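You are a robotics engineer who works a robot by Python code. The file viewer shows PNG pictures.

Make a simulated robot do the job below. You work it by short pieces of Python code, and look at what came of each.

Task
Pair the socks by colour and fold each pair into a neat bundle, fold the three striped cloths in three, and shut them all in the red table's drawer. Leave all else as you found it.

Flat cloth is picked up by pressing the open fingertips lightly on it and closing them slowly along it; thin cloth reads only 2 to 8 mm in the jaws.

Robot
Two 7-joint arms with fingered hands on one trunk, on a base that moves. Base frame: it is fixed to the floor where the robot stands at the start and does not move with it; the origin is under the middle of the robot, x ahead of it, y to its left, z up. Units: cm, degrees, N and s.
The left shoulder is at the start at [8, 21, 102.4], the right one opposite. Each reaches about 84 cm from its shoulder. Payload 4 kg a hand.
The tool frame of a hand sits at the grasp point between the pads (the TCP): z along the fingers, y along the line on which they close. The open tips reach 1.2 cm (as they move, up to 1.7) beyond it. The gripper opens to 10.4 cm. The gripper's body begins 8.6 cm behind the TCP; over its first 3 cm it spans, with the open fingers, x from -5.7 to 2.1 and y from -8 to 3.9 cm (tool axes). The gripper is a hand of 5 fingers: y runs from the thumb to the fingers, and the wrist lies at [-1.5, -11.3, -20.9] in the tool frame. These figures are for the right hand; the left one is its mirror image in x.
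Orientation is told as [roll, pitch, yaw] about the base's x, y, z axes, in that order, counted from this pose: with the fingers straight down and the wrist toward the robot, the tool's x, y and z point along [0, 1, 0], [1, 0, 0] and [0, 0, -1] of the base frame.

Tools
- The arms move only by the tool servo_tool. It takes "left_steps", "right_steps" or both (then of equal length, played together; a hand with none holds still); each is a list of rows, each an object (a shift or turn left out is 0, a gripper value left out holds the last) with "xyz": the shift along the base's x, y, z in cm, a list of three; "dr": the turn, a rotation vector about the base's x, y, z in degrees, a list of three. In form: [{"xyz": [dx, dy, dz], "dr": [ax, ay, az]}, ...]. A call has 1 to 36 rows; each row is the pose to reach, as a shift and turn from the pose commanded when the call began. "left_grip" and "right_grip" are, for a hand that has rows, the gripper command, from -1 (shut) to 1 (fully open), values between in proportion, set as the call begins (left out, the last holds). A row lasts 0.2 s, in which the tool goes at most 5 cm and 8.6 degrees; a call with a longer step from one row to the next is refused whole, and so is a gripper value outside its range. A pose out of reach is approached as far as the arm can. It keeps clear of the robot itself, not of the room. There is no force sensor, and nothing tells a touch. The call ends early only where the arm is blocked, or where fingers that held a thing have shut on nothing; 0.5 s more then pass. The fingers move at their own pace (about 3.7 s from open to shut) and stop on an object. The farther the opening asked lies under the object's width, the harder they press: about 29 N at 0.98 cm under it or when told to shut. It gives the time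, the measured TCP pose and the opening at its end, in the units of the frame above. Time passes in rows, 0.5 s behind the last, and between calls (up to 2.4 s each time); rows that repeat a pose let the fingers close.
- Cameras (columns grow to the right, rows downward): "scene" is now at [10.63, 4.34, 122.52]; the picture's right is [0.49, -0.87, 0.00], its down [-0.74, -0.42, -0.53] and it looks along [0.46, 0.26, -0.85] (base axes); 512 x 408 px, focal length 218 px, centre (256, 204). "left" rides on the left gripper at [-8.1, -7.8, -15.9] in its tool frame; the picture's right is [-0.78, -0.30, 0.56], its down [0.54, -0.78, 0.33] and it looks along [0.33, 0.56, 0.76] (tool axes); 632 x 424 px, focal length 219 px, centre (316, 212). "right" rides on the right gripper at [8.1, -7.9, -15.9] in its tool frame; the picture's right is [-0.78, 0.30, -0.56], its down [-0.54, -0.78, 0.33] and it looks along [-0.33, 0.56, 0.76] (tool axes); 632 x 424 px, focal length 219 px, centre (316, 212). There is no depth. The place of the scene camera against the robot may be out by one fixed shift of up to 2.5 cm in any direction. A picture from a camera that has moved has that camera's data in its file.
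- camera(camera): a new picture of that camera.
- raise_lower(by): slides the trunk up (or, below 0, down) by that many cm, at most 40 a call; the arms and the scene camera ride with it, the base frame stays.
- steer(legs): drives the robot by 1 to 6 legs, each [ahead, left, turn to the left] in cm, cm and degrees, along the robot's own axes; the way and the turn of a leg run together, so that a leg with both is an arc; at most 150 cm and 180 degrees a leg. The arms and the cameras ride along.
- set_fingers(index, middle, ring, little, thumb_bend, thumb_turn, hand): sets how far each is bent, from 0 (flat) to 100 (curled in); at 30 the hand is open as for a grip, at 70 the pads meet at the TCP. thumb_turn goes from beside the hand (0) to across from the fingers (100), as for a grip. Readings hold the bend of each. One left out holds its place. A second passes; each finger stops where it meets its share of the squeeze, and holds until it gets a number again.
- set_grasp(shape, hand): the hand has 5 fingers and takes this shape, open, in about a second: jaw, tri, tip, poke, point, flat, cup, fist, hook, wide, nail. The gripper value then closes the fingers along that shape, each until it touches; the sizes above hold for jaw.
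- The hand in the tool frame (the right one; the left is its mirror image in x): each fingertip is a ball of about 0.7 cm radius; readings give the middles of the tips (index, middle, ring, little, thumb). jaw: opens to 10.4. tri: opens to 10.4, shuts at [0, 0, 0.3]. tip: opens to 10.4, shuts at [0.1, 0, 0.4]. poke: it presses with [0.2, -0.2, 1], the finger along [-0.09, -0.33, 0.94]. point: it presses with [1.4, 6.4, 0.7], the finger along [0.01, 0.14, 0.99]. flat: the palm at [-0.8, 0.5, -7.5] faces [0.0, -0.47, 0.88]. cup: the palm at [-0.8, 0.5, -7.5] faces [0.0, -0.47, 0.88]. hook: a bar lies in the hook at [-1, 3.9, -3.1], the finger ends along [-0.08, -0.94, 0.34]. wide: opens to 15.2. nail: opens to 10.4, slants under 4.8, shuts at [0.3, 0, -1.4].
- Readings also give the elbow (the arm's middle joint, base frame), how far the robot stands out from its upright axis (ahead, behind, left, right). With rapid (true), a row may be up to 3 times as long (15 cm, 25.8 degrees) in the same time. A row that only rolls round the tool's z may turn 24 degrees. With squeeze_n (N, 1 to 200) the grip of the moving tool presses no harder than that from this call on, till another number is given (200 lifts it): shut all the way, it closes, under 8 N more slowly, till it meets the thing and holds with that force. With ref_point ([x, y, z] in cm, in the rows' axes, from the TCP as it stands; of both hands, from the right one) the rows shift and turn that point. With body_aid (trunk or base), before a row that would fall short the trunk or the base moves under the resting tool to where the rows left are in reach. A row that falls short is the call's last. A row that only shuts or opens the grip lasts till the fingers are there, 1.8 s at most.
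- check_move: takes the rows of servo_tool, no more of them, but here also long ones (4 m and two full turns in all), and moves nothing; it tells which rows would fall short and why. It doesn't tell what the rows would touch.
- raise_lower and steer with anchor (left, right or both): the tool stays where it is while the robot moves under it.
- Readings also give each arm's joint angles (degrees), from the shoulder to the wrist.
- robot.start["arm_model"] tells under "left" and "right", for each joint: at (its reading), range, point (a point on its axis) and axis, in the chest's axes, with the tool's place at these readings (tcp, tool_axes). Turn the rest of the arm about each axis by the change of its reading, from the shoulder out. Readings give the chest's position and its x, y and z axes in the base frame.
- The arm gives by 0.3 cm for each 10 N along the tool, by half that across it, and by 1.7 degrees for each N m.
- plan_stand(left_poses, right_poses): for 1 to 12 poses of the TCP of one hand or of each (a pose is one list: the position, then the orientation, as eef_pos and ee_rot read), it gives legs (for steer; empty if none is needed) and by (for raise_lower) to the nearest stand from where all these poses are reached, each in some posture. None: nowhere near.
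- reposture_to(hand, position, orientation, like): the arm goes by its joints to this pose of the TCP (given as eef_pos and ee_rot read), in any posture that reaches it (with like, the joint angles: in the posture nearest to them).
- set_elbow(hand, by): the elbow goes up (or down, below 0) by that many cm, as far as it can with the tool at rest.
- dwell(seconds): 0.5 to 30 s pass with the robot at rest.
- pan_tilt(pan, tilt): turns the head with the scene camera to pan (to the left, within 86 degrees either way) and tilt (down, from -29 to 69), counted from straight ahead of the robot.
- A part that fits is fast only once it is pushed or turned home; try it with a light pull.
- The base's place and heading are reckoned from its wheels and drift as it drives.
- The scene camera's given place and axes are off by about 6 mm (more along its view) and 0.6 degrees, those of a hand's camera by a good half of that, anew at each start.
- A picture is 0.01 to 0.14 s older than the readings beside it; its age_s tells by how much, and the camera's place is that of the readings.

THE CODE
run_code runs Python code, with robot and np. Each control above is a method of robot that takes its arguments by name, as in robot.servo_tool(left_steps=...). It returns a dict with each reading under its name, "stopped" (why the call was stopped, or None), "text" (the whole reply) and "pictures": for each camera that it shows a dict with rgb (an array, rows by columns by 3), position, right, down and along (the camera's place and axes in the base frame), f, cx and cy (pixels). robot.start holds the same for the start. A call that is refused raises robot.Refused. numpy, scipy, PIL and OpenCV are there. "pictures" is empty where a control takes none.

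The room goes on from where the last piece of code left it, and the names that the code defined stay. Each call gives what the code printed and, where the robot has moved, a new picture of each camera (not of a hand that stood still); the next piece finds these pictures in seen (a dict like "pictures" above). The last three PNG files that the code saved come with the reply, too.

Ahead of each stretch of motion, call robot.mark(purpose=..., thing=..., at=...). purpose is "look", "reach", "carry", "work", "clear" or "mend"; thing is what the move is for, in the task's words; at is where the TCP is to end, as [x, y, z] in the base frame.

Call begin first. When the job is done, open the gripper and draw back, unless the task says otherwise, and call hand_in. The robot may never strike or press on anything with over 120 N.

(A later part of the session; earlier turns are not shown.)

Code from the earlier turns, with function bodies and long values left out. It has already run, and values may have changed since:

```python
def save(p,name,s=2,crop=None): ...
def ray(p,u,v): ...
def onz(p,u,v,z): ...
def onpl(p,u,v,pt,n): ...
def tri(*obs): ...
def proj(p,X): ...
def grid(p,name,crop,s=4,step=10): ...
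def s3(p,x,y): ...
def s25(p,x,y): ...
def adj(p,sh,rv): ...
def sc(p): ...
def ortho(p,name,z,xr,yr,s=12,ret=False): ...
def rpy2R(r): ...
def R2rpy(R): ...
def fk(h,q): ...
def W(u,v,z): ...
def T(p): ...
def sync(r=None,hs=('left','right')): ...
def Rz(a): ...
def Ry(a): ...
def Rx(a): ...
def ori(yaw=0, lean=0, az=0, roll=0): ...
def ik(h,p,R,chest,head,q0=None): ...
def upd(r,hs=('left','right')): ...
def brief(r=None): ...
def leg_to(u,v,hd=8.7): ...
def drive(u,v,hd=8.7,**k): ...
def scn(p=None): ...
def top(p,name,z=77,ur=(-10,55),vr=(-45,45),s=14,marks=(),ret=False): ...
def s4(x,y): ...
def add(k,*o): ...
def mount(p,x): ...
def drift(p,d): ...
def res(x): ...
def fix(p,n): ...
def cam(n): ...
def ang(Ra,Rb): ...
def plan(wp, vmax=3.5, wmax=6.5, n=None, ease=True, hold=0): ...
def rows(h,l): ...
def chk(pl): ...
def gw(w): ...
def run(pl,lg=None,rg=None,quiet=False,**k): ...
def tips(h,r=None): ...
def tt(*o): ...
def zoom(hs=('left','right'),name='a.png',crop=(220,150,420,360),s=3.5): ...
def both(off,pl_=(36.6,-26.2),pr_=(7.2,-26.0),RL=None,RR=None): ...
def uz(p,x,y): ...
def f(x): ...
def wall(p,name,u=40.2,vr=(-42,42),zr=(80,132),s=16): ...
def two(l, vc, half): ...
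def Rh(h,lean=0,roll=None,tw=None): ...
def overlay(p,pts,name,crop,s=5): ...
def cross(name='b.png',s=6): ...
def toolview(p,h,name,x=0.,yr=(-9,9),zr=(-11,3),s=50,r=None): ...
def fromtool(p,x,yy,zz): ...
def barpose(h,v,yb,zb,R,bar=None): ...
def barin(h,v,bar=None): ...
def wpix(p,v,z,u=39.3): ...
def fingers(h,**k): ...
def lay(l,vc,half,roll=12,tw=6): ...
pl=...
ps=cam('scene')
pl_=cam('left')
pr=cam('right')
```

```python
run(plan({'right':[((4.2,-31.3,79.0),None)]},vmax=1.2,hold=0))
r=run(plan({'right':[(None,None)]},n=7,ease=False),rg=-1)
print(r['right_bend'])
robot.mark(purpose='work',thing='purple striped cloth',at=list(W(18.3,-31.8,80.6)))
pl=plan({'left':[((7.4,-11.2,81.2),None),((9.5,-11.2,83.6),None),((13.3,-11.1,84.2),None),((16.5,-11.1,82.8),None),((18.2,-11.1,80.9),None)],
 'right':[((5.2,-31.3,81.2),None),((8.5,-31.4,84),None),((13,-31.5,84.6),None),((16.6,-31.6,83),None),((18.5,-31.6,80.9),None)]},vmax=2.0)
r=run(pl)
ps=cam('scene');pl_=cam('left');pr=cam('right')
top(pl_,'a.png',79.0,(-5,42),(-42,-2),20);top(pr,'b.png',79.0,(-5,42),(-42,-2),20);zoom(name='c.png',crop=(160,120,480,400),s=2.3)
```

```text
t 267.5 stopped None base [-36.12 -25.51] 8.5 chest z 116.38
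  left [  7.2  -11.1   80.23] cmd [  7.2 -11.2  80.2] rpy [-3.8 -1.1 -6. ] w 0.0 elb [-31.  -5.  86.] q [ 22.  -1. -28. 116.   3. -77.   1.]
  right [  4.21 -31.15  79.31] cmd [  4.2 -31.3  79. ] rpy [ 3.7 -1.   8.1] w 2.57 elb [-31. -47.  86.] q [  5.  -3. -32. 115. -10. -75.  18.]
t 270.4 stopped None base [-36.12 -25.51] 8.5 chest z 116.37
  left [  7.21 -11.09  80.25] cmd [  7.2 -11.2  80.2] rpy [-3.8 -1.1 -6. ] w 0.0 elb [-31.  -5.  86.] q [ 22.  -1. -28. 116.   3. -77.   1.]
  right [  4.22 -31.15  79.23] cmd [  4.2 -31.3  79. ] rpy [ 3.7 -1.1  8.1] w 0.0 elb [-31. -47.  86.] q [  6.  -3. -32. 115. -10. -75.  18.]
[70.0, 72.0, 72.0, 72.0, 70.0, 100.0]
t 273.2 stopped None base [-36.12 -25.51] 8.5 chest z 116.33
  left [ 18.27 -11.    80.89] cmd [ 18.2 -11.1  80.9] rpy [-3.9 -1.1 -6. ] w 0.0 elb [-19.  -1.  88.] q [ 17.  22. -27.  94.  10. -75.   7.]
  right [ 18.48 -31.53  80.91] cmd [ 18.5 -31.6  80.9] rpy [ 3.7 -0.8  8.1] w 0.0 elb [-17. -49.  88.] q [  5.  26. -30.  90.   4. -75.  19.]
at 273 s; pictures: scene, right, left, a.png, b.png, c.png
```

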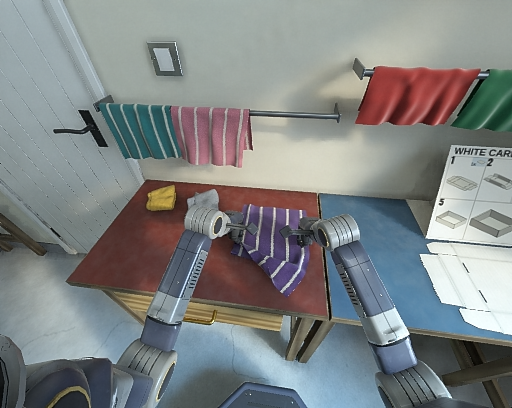

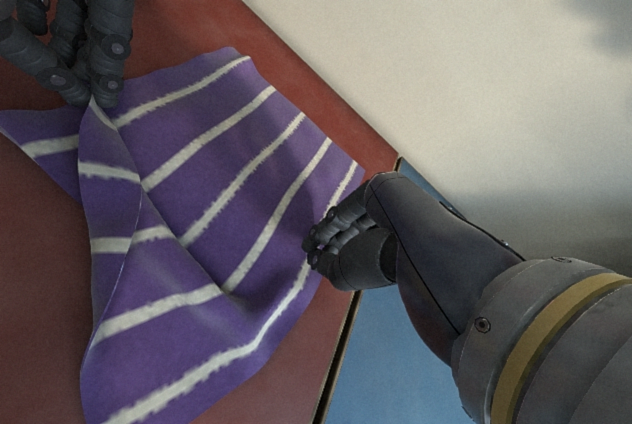

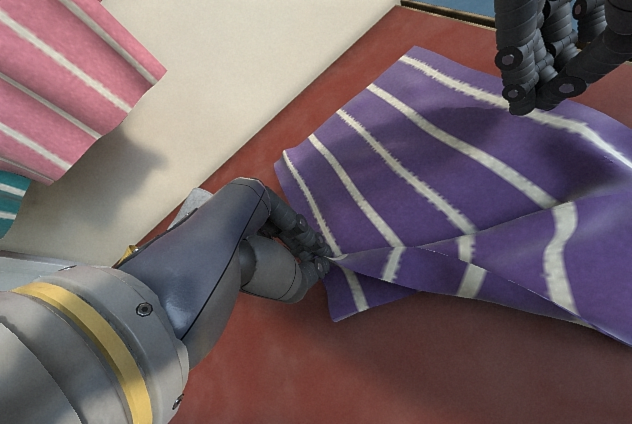

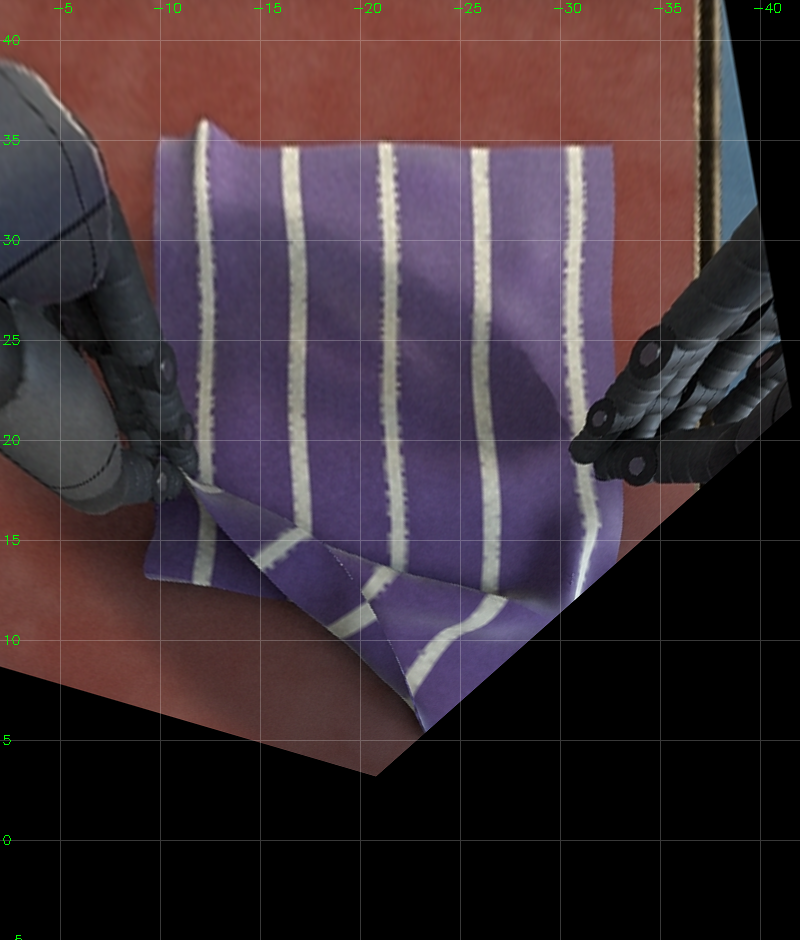

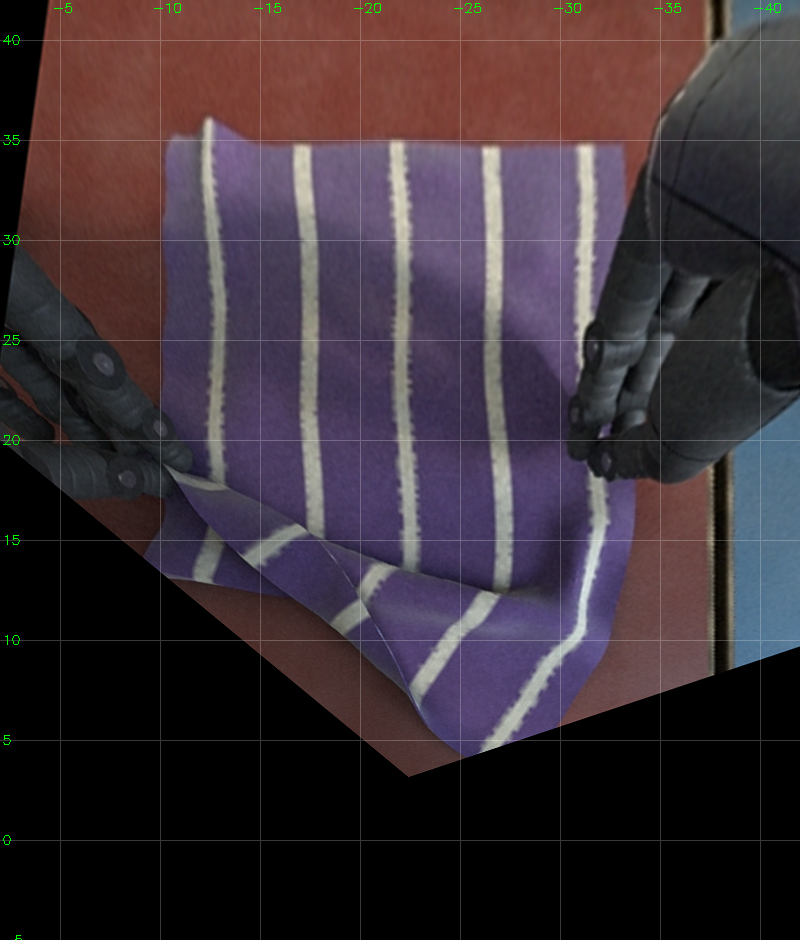

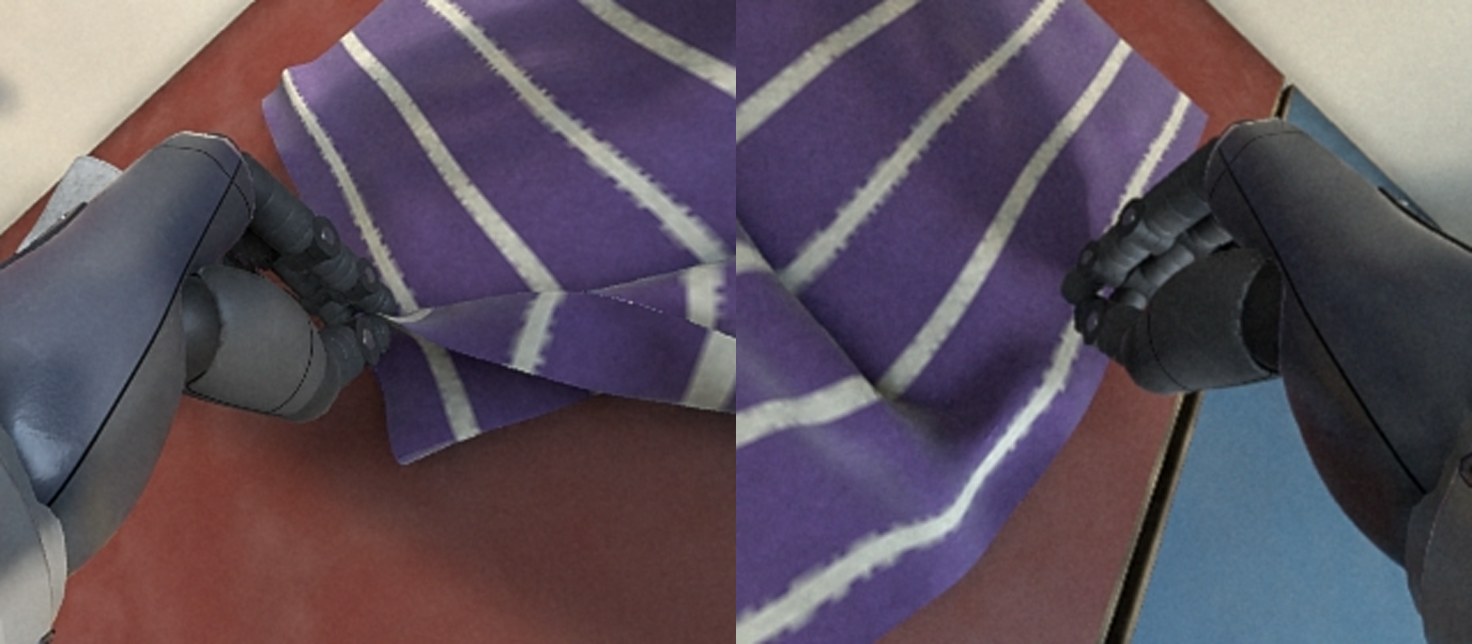

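```python
robot.mark(purpose='mend',thing='purple striped cloth',at=list(W(6.3,-11.1,80.2)))
pl=plan({'left':[((16.5,-11.1,82.8),None),((13,-11.1,84.0),None),((9.2,-11.1,83.2),None),((6.9,-11.1,81.2),None),((6.2,-11.1,80.2),None)],
 'right':[((17.5,-32,84),None),((14,-32,85.5),None),((10,-32,85.5),None),((6.5,-31.5,84),None),((4.6,-31.2,82.3),None)]},vmax=2.4)
r=run(pl,rg=gw(3.2))
ps=cam('scene');pl_=cam('left');pr=cam('right')
print(tips('right').round(2))
top(pl_,'a.png',78.0,(-5,42),(-42,-2),20,marks=tips('right'));top(pr,'b.png',78.0,(-5,42),(-42,-2),20,marks=tips('right'))
```

```text
t 275.8 stopped None base [-36.12 -25.51] 8.5 chest z 116.33
  left [  6.22 -11.02  80.26] cmd [  6.2 -11.1  80.2] rpy [-3.8 -1.1 -6. ] w 0.0 elb [-32.  -5.  86.] q [ 21.  -3. -26. 118.   3. -77.  -0.]
  right [  4.57 -31.12  82.34] cmd [  4.6 -31.2  82.3] rpy [ 3.7 -0.9  8.1] w 3.3 elb [-29. -48.  86.] q [  5.   2. -33. 118.  -8. -83.  20.]
[[  6.78 -30.22  81.94]
 [  6.95 -31.98  81.86]
 [  7.23 -33.61  82.21]
 [  7.66 -35.02  83.22]
 [  2.21 -31.5   82.  ]]
at 276 s; pictures: scene, right, left, a.png, b.png
```

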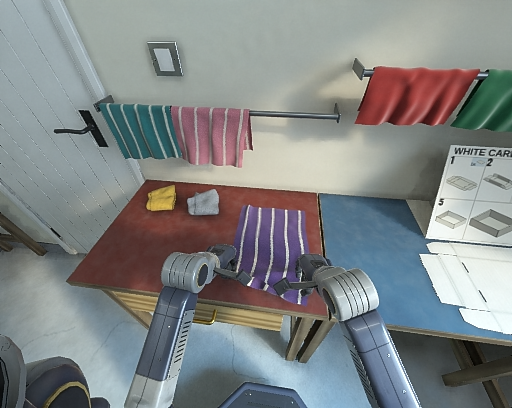

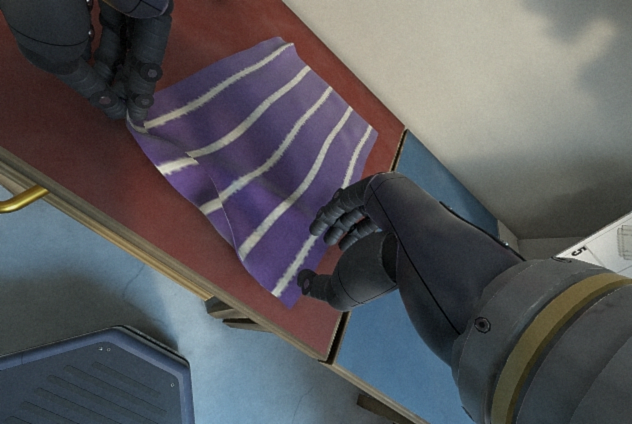

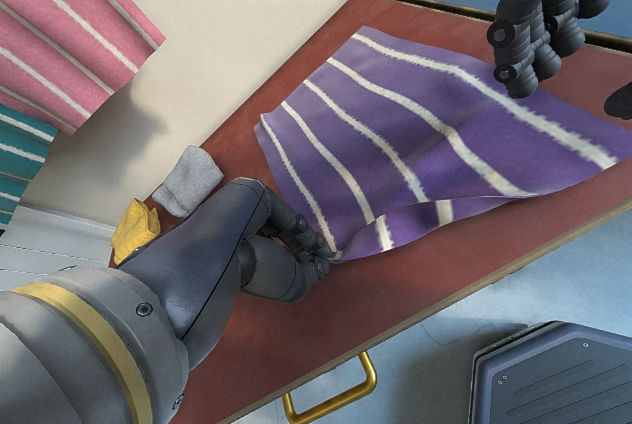

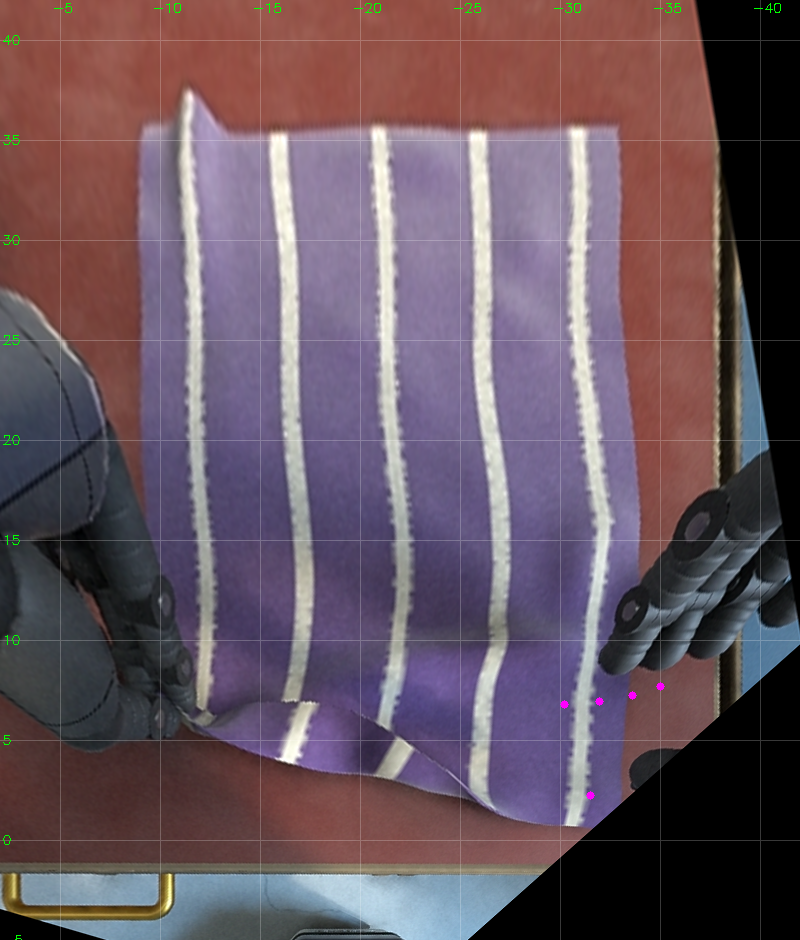

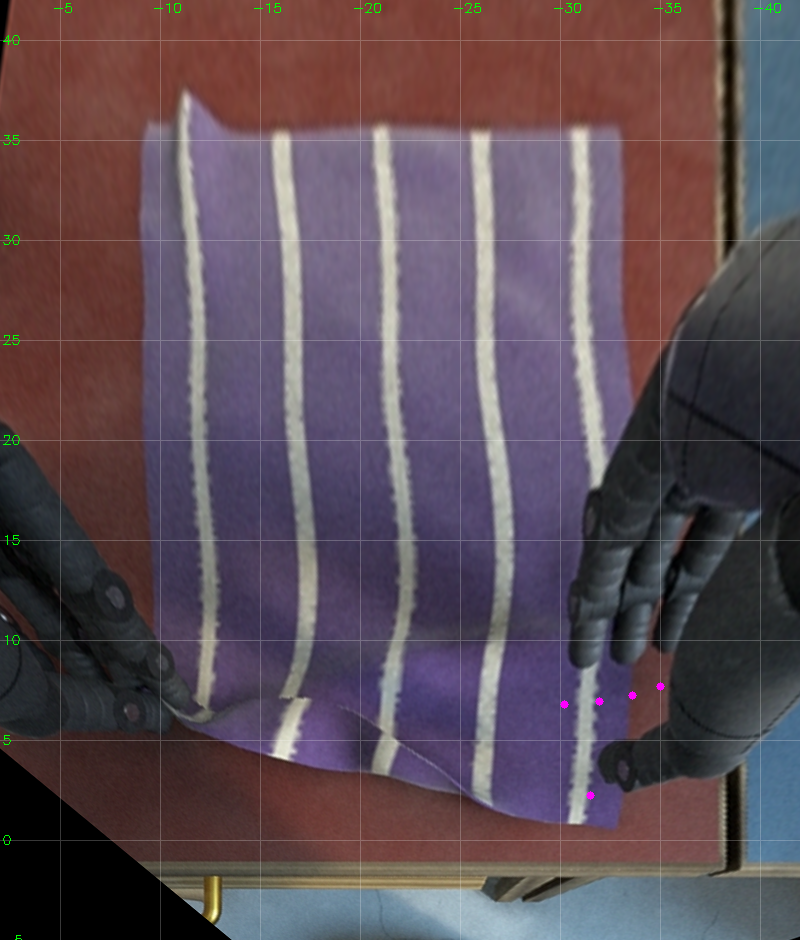

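```python
run(plan({'right':[((3.9,-30.9,80.2),Rh('right',1.5,3,8)),((3.8,-30.9,78.8),Rh('right',1.5,3,8))]},vmax=1.3,hold=0))
print(tips('right').round(2))
r=run(plan({'right':[(None,None)]},n=8,ease=False),rg=-1)
print(r['right_bend'],tips('right').round(2))
zoom(name='c.png',crop=(200,160,420,360),s=3.3)
```

```text
t 277.2 stopped None base [-36.12 -25.51] 8.5 chest z 116.35
  left [  6.15 -11.02  80.26] cmd [  6.2 -11.1  80.2] rpy [-3.8 -1.1 -6. ] w 0.0 elb [-32.  -5.  86.] q [ 21.  -3. -26. 118.   3. -77.  -0.]
  right [  3.8  -30.78  79.3 ] cmd [  3.8 -30.9  78.8] rpy [ 2.9 -1.7  8.1] w 3.37 elb [-32. -47.  86.] q [  5.  -4. -33. 115. -12. -75.  20.]
[[  6.02 -29.88  78.93]
 [  6.19 -31.65  78.87]
 [  6.46 -33.28  79.24]
 [  6.88 -34.67  80.28]
 [  1.45 -31.17  78.93]]
t 280.8 stopped None base [-36.12 -25.51] 8.5 chest z 116.34
  left [  6.17 -11.02  80.28] cmd [  6.2 -11.1  80.2] rpy [-3.8 -1.1 -6. ] w 0.0 elb [-32.  -5.  86.] q [ 21.  -3. -26. 118.   3. -77.  -0.]
  right [  3.84 -30.76  79.31] cmd [  3.8 -30.9  78.8] rpy [ 2.9 -1.9  8.2] w 0.0 elb [-32. -47.  86.] q [  5.  -4. -33. 116. -12. -75.  20.]
[69.0, 72.0, 72.0, 72.0, 68.0, 100.0] [[  4.09 -30.04  78.99]
 [  3.89 -31.92  78.83]
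 [  4.28 -33.49  79.07]
 [  4.68 -35.    80.28]
 [  2.7  -30.69  78.95]]
at 281 s; pictures: scene, right, c.png
```

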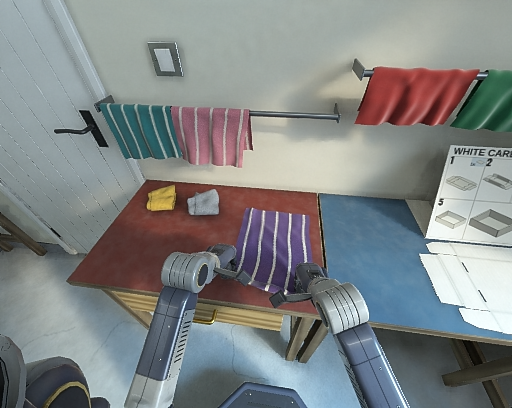

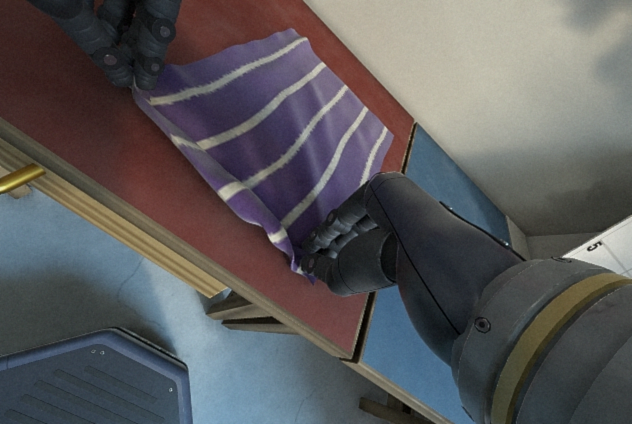

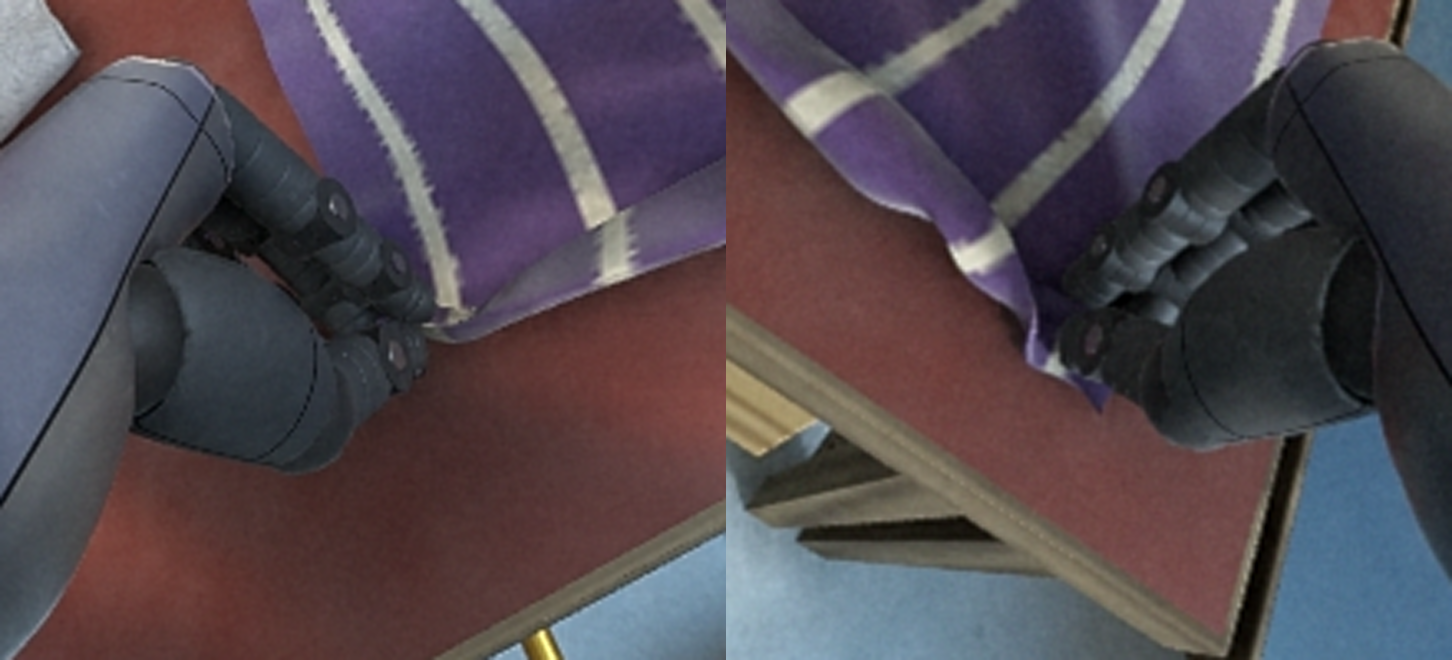

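```python
pr=cam('right');grid(pr,'a.png',(250,200,370,310),9)
r=run(plan({'right':[((4.6,-31.2,81.3),None)]},vmax=1.2))
pr=cam('right');grid(pr,'b.png',(230,200,370,330),8)
```

```text
t 282.2 stopped None base [-36.12 -25.51] 8.5 chest z 116.33
  left [  6.21 -11.03  80.29] cmd [  6.2 -11.1  80.2] rpy [-3.8 -1.1 -6. ] w 0.0 elb [-32.  -5.  86.] q [ 21.  -3. -26. 118.   3. -77.  -0.]
  right [  4.55 -31.06  81.33] cmd [  4.6 -31.2  81.3] rpy [ 2.9 -1.7  8.1] w 0.0 elb [-30. -48.  86.] q [  5.   0. -33. 117. -10. -80.  20.]
at 282 s; pictures: scene, right, a.png, b.png
```

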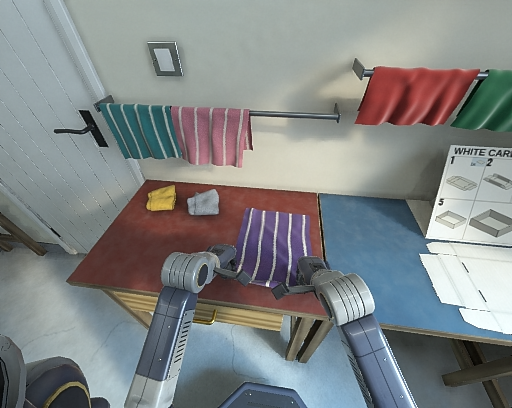

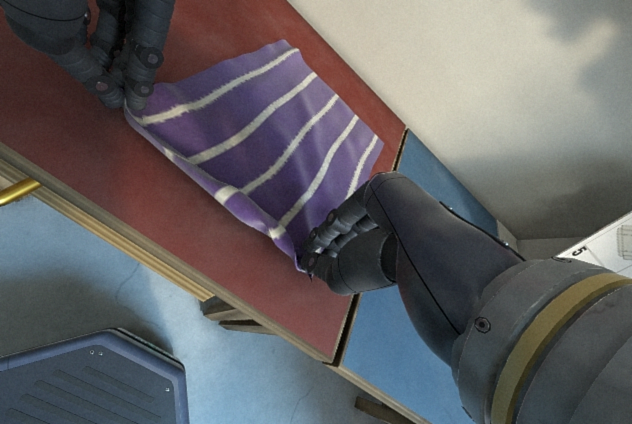

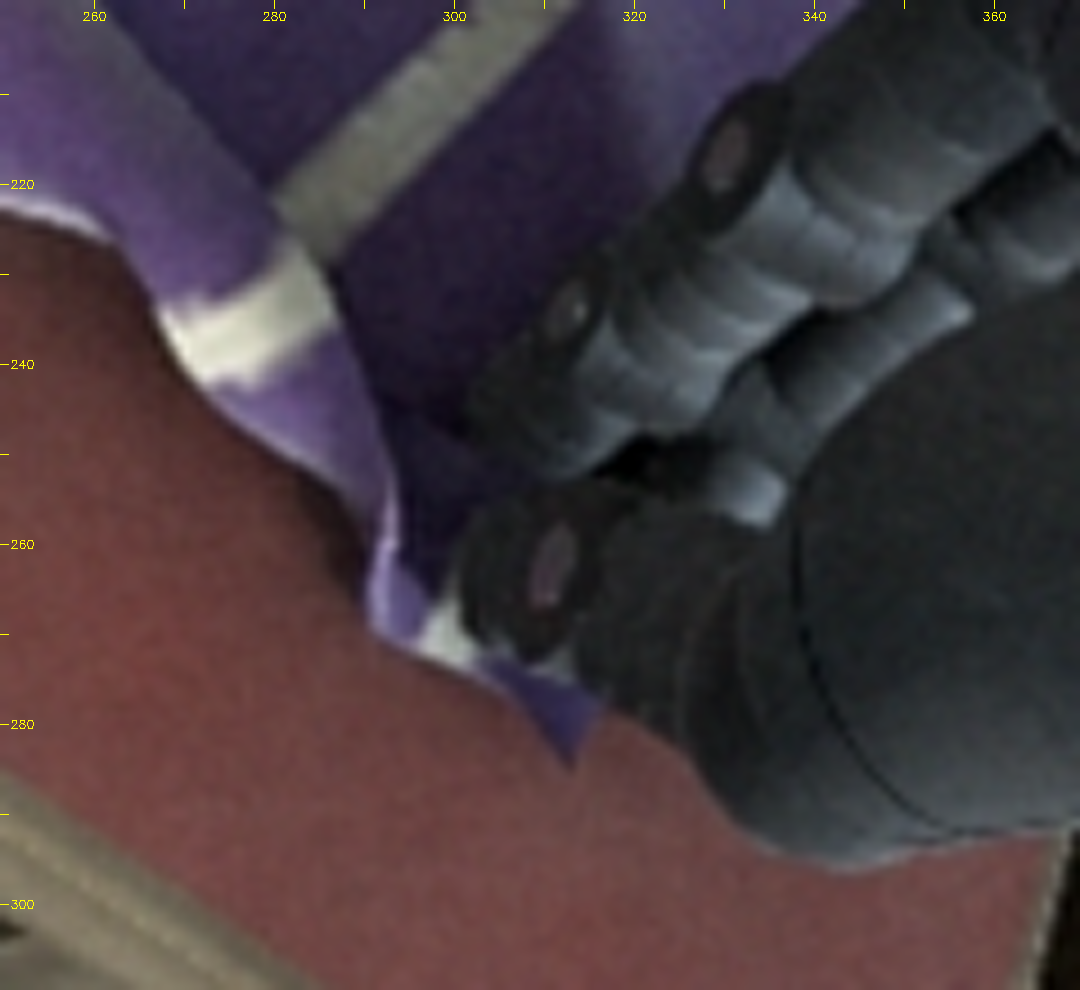

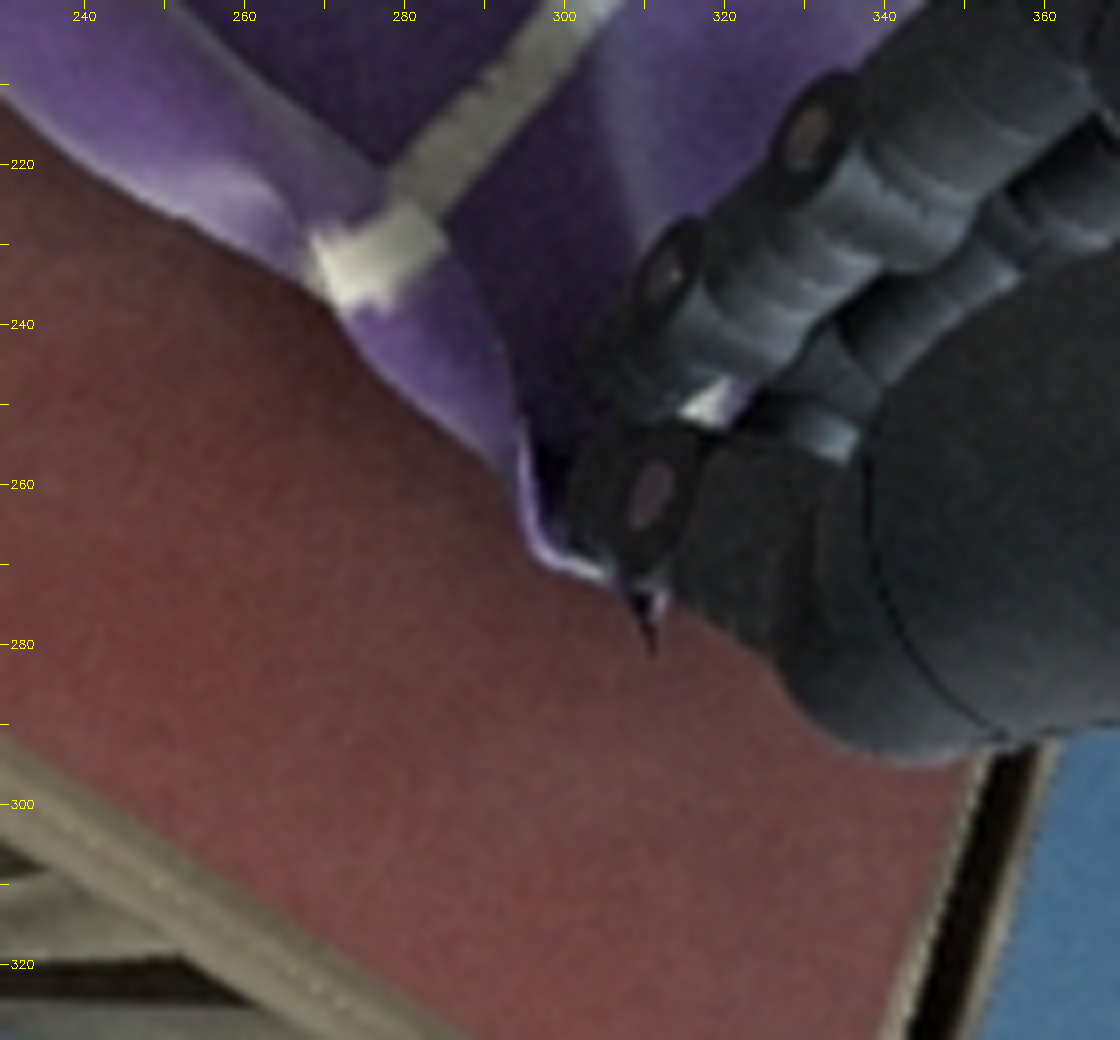

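```python
ps=cam('scene');pl_=cam('left');pr=cam('right')
top(pl_,'a.png',78.0,(-5,42),(-42,-2),20,marks=tips('right'));top(pr,'b.png',78.0,(-5,42),(-42,-2),20,marks=tips('left'))
```

```text
at 282 s; pictures: a.png, b.png
```

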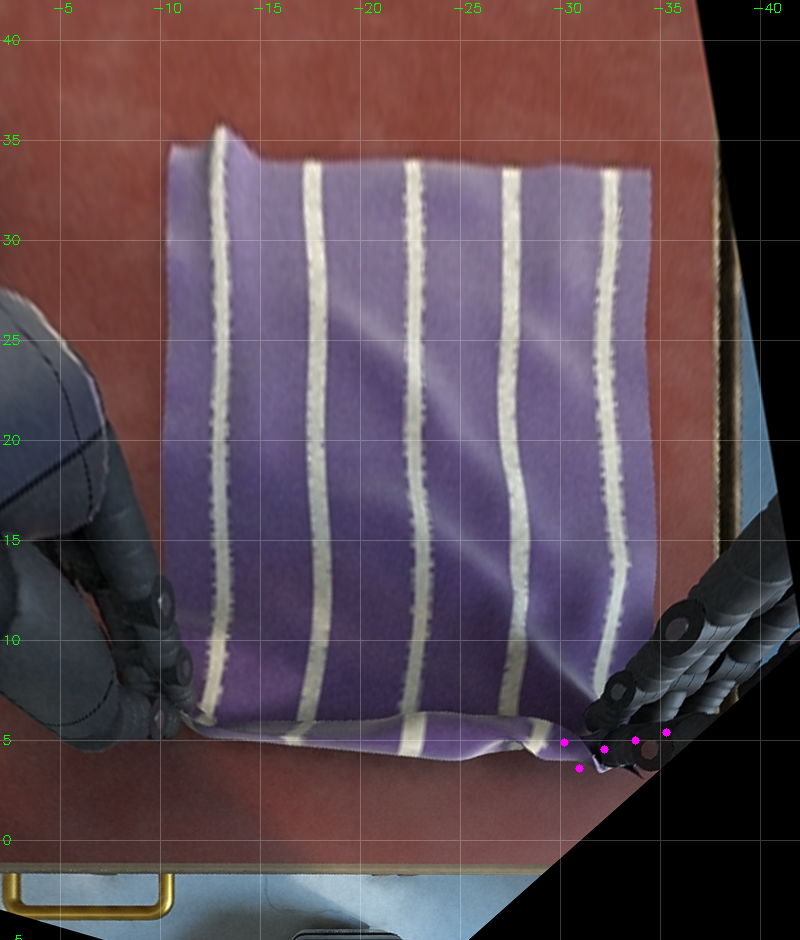

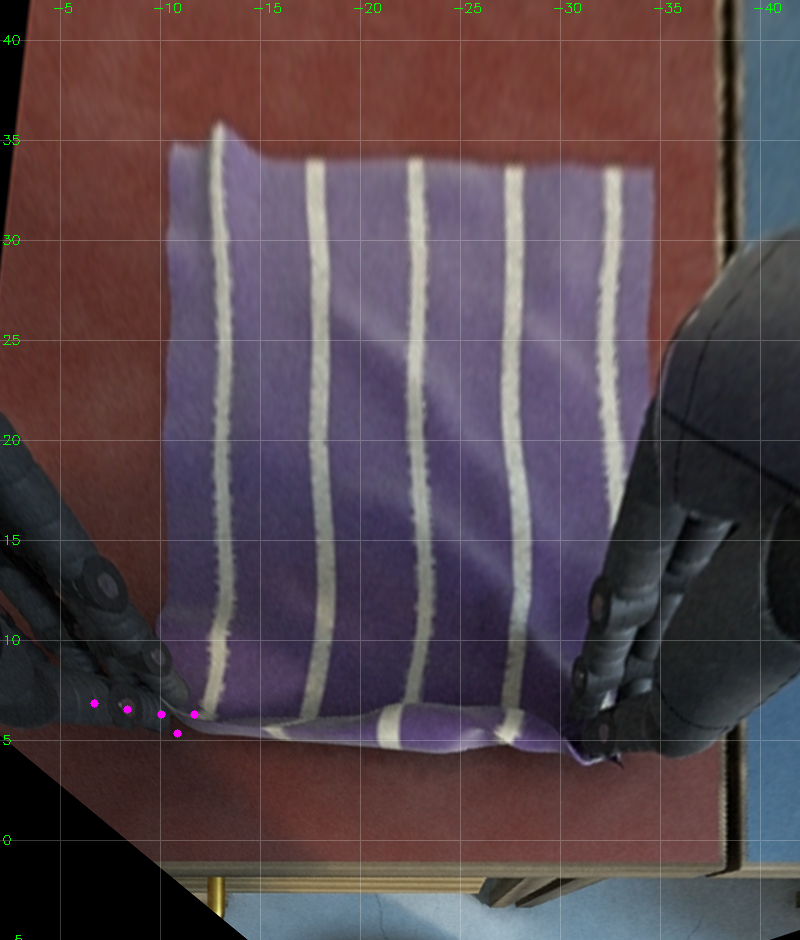

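```python
robot.mark(purpose='work',thing='purple striped cloth',at=list(W(16.3,-11.4,80.7)))
pl=plan({'left':[((7.2,-11.2,82.9),None),((11.3,-11.3,84.2),None),((14.7,-11.4,82.8),None),((16.4,-11.4,80.7),None)],
 'right':[((6.6,-31.6,83.4),None),((10.8,-31.9,84.3),None),((14.2,-32,82.8),None),((15.9,-32.1,80.7),None)]},vmax=2.0)
r=run(pl)
ps=cam('scene');pl_=cam('left');pr=cam('right')
top(pl_,'a.png',78.8,(-5,42),(-42,-2),20);top(pr,'b.png',78.8,(-5,42),(-42,-2),20);zoom(name='c.png',crop=(160,120,480,400),s=2.3)
```

```text
t 284.5 stopped None base [-36.12 -25.51] 8.5 chest z 116.4
  left [ 16.44 -11.38  80.75] cmd [ 16.4 -11.4  80.7] rpy [-3.9 -1.  -6. ] w 0.0 elb [-21.  -1.  87.] q [ 19.  18. -29.  98.   9. -76.   8.]
  right [ 15.93 -31.96  80.71] cmd [ 15.9 -32.1  80.7] rpy [ 2.9 -1.6  8.1] w 0.0 elb [-19. -49.  88.] q [  7.  20. -32.  96.   2. -76.  19.]
at 285 s; pictures: scene, right, left, a.png, b.png, c.png
```

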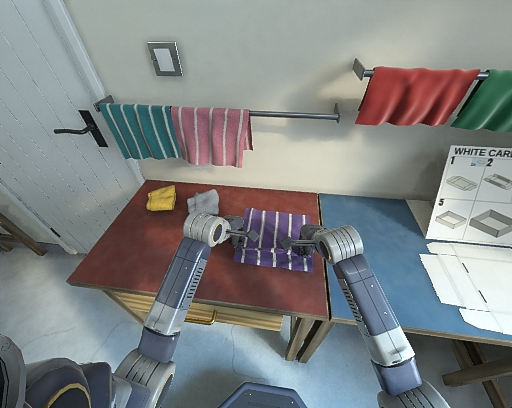

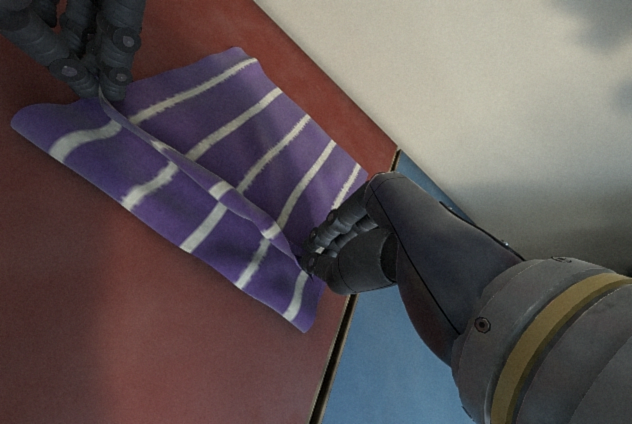

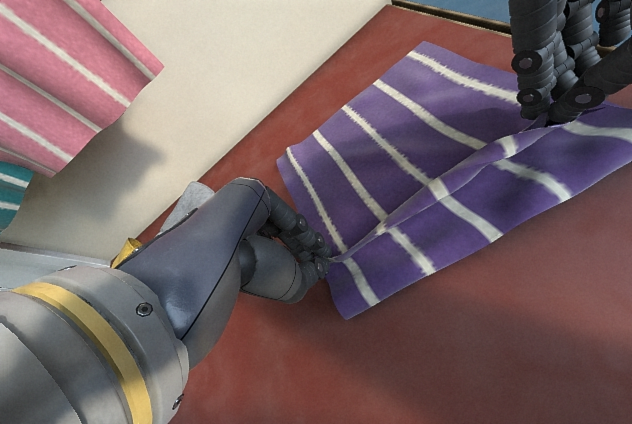

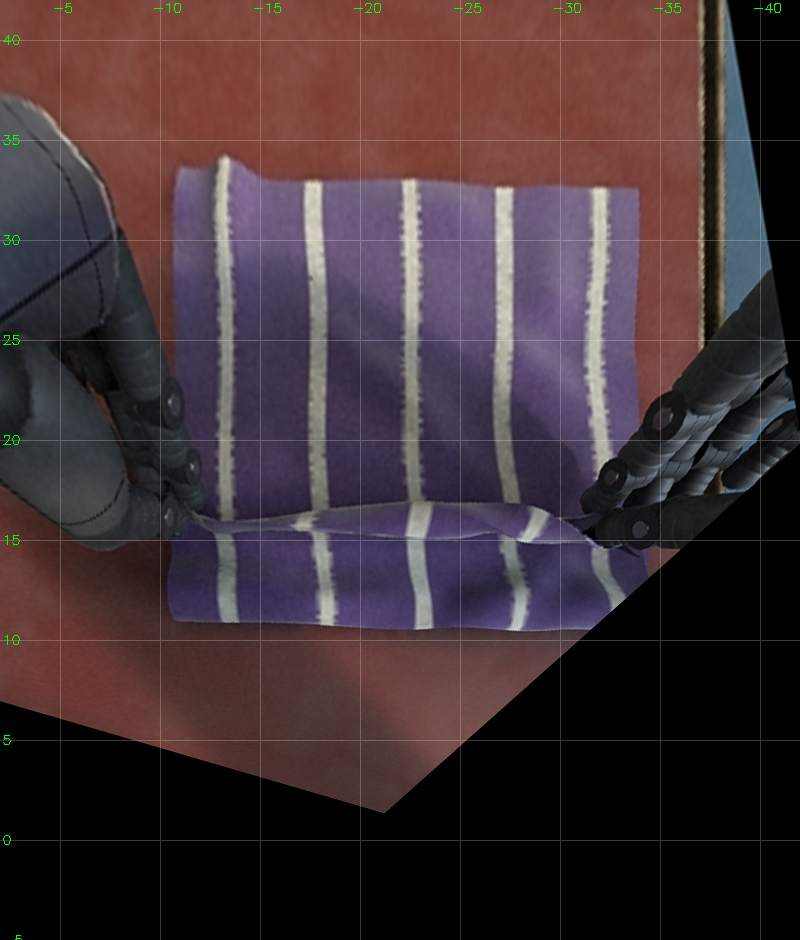

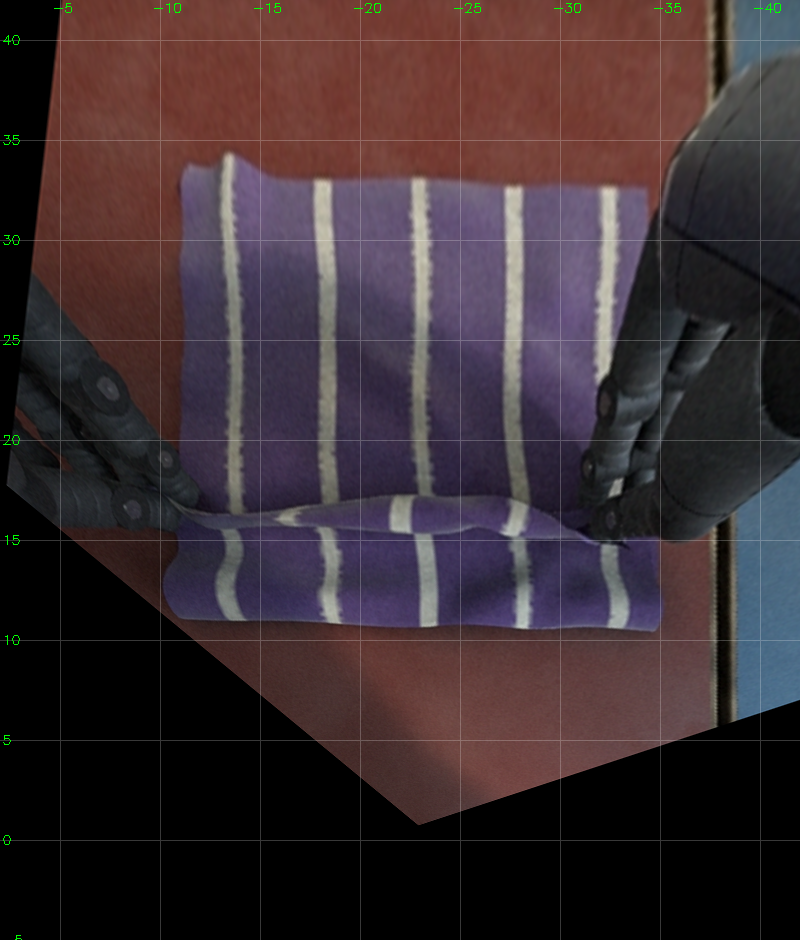

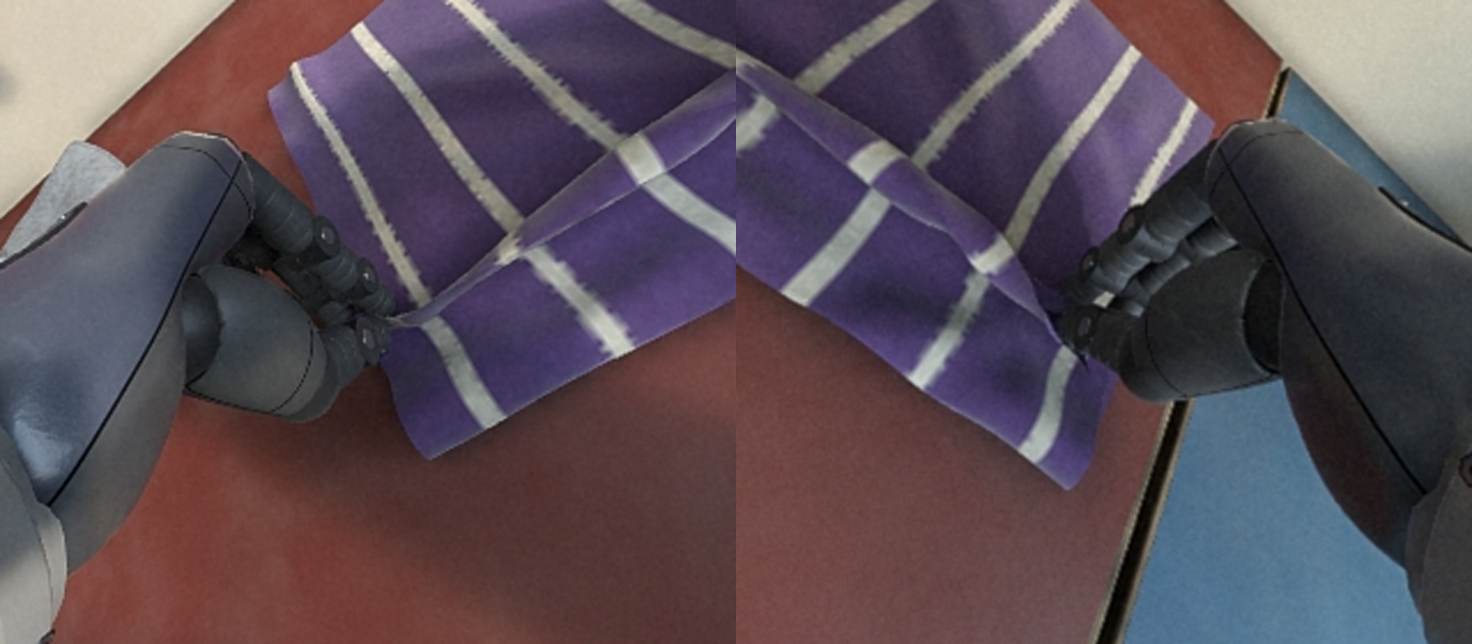

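```python
robot.mark(purpose='clear',thing='purple striped cloth',at=list(W(21,-11.4,82.3)))
pl=plan({'left':[((17.6,-11.4,80.8),None),((19.5,-11.4,81.3),None)],
 'right':[((17.1,-32.1,80.8),None),((19.2,-32.1,81.3),None)]},n=8,ease=False)
r=run(pl,gw(3.6),gw(3.6))
ps=cam('scene');pl_=cam('left');pr=cam('right')
top(pl_,'a.png',78.8,(-5,42),(-42,-2),20);top(pr,'b.png',78.8,(-5,42),(-42,-2),20);zoom(name='c.png',crop=(160,120,480,400),s=2.3)
```

```text
t 286.6 stopped None base [-36.12 -25.51] 8.5 chest z 116.4
  left [ 19.56 -11.3   81.32] cmd [ 19.5 -11.4  81.3] rpy [-3.9 -1.1 -6. ] w 3.6 elb [-18.  -0.  88.] q [ 18.  24. -29.  92.  11. -75.   9.]
  right [ 19.17 -31.94  81.32] cmd [ 19.2 -32.1  81.3] rpy [ 2.9 -1.6  8.1] w 3.73 elb [-16. -49.  89.] q [  6.  26. -30.  90.   4. -75.  19.]
at 287 s; pictures: scene, right, left, a.png, b.png, c.png
```

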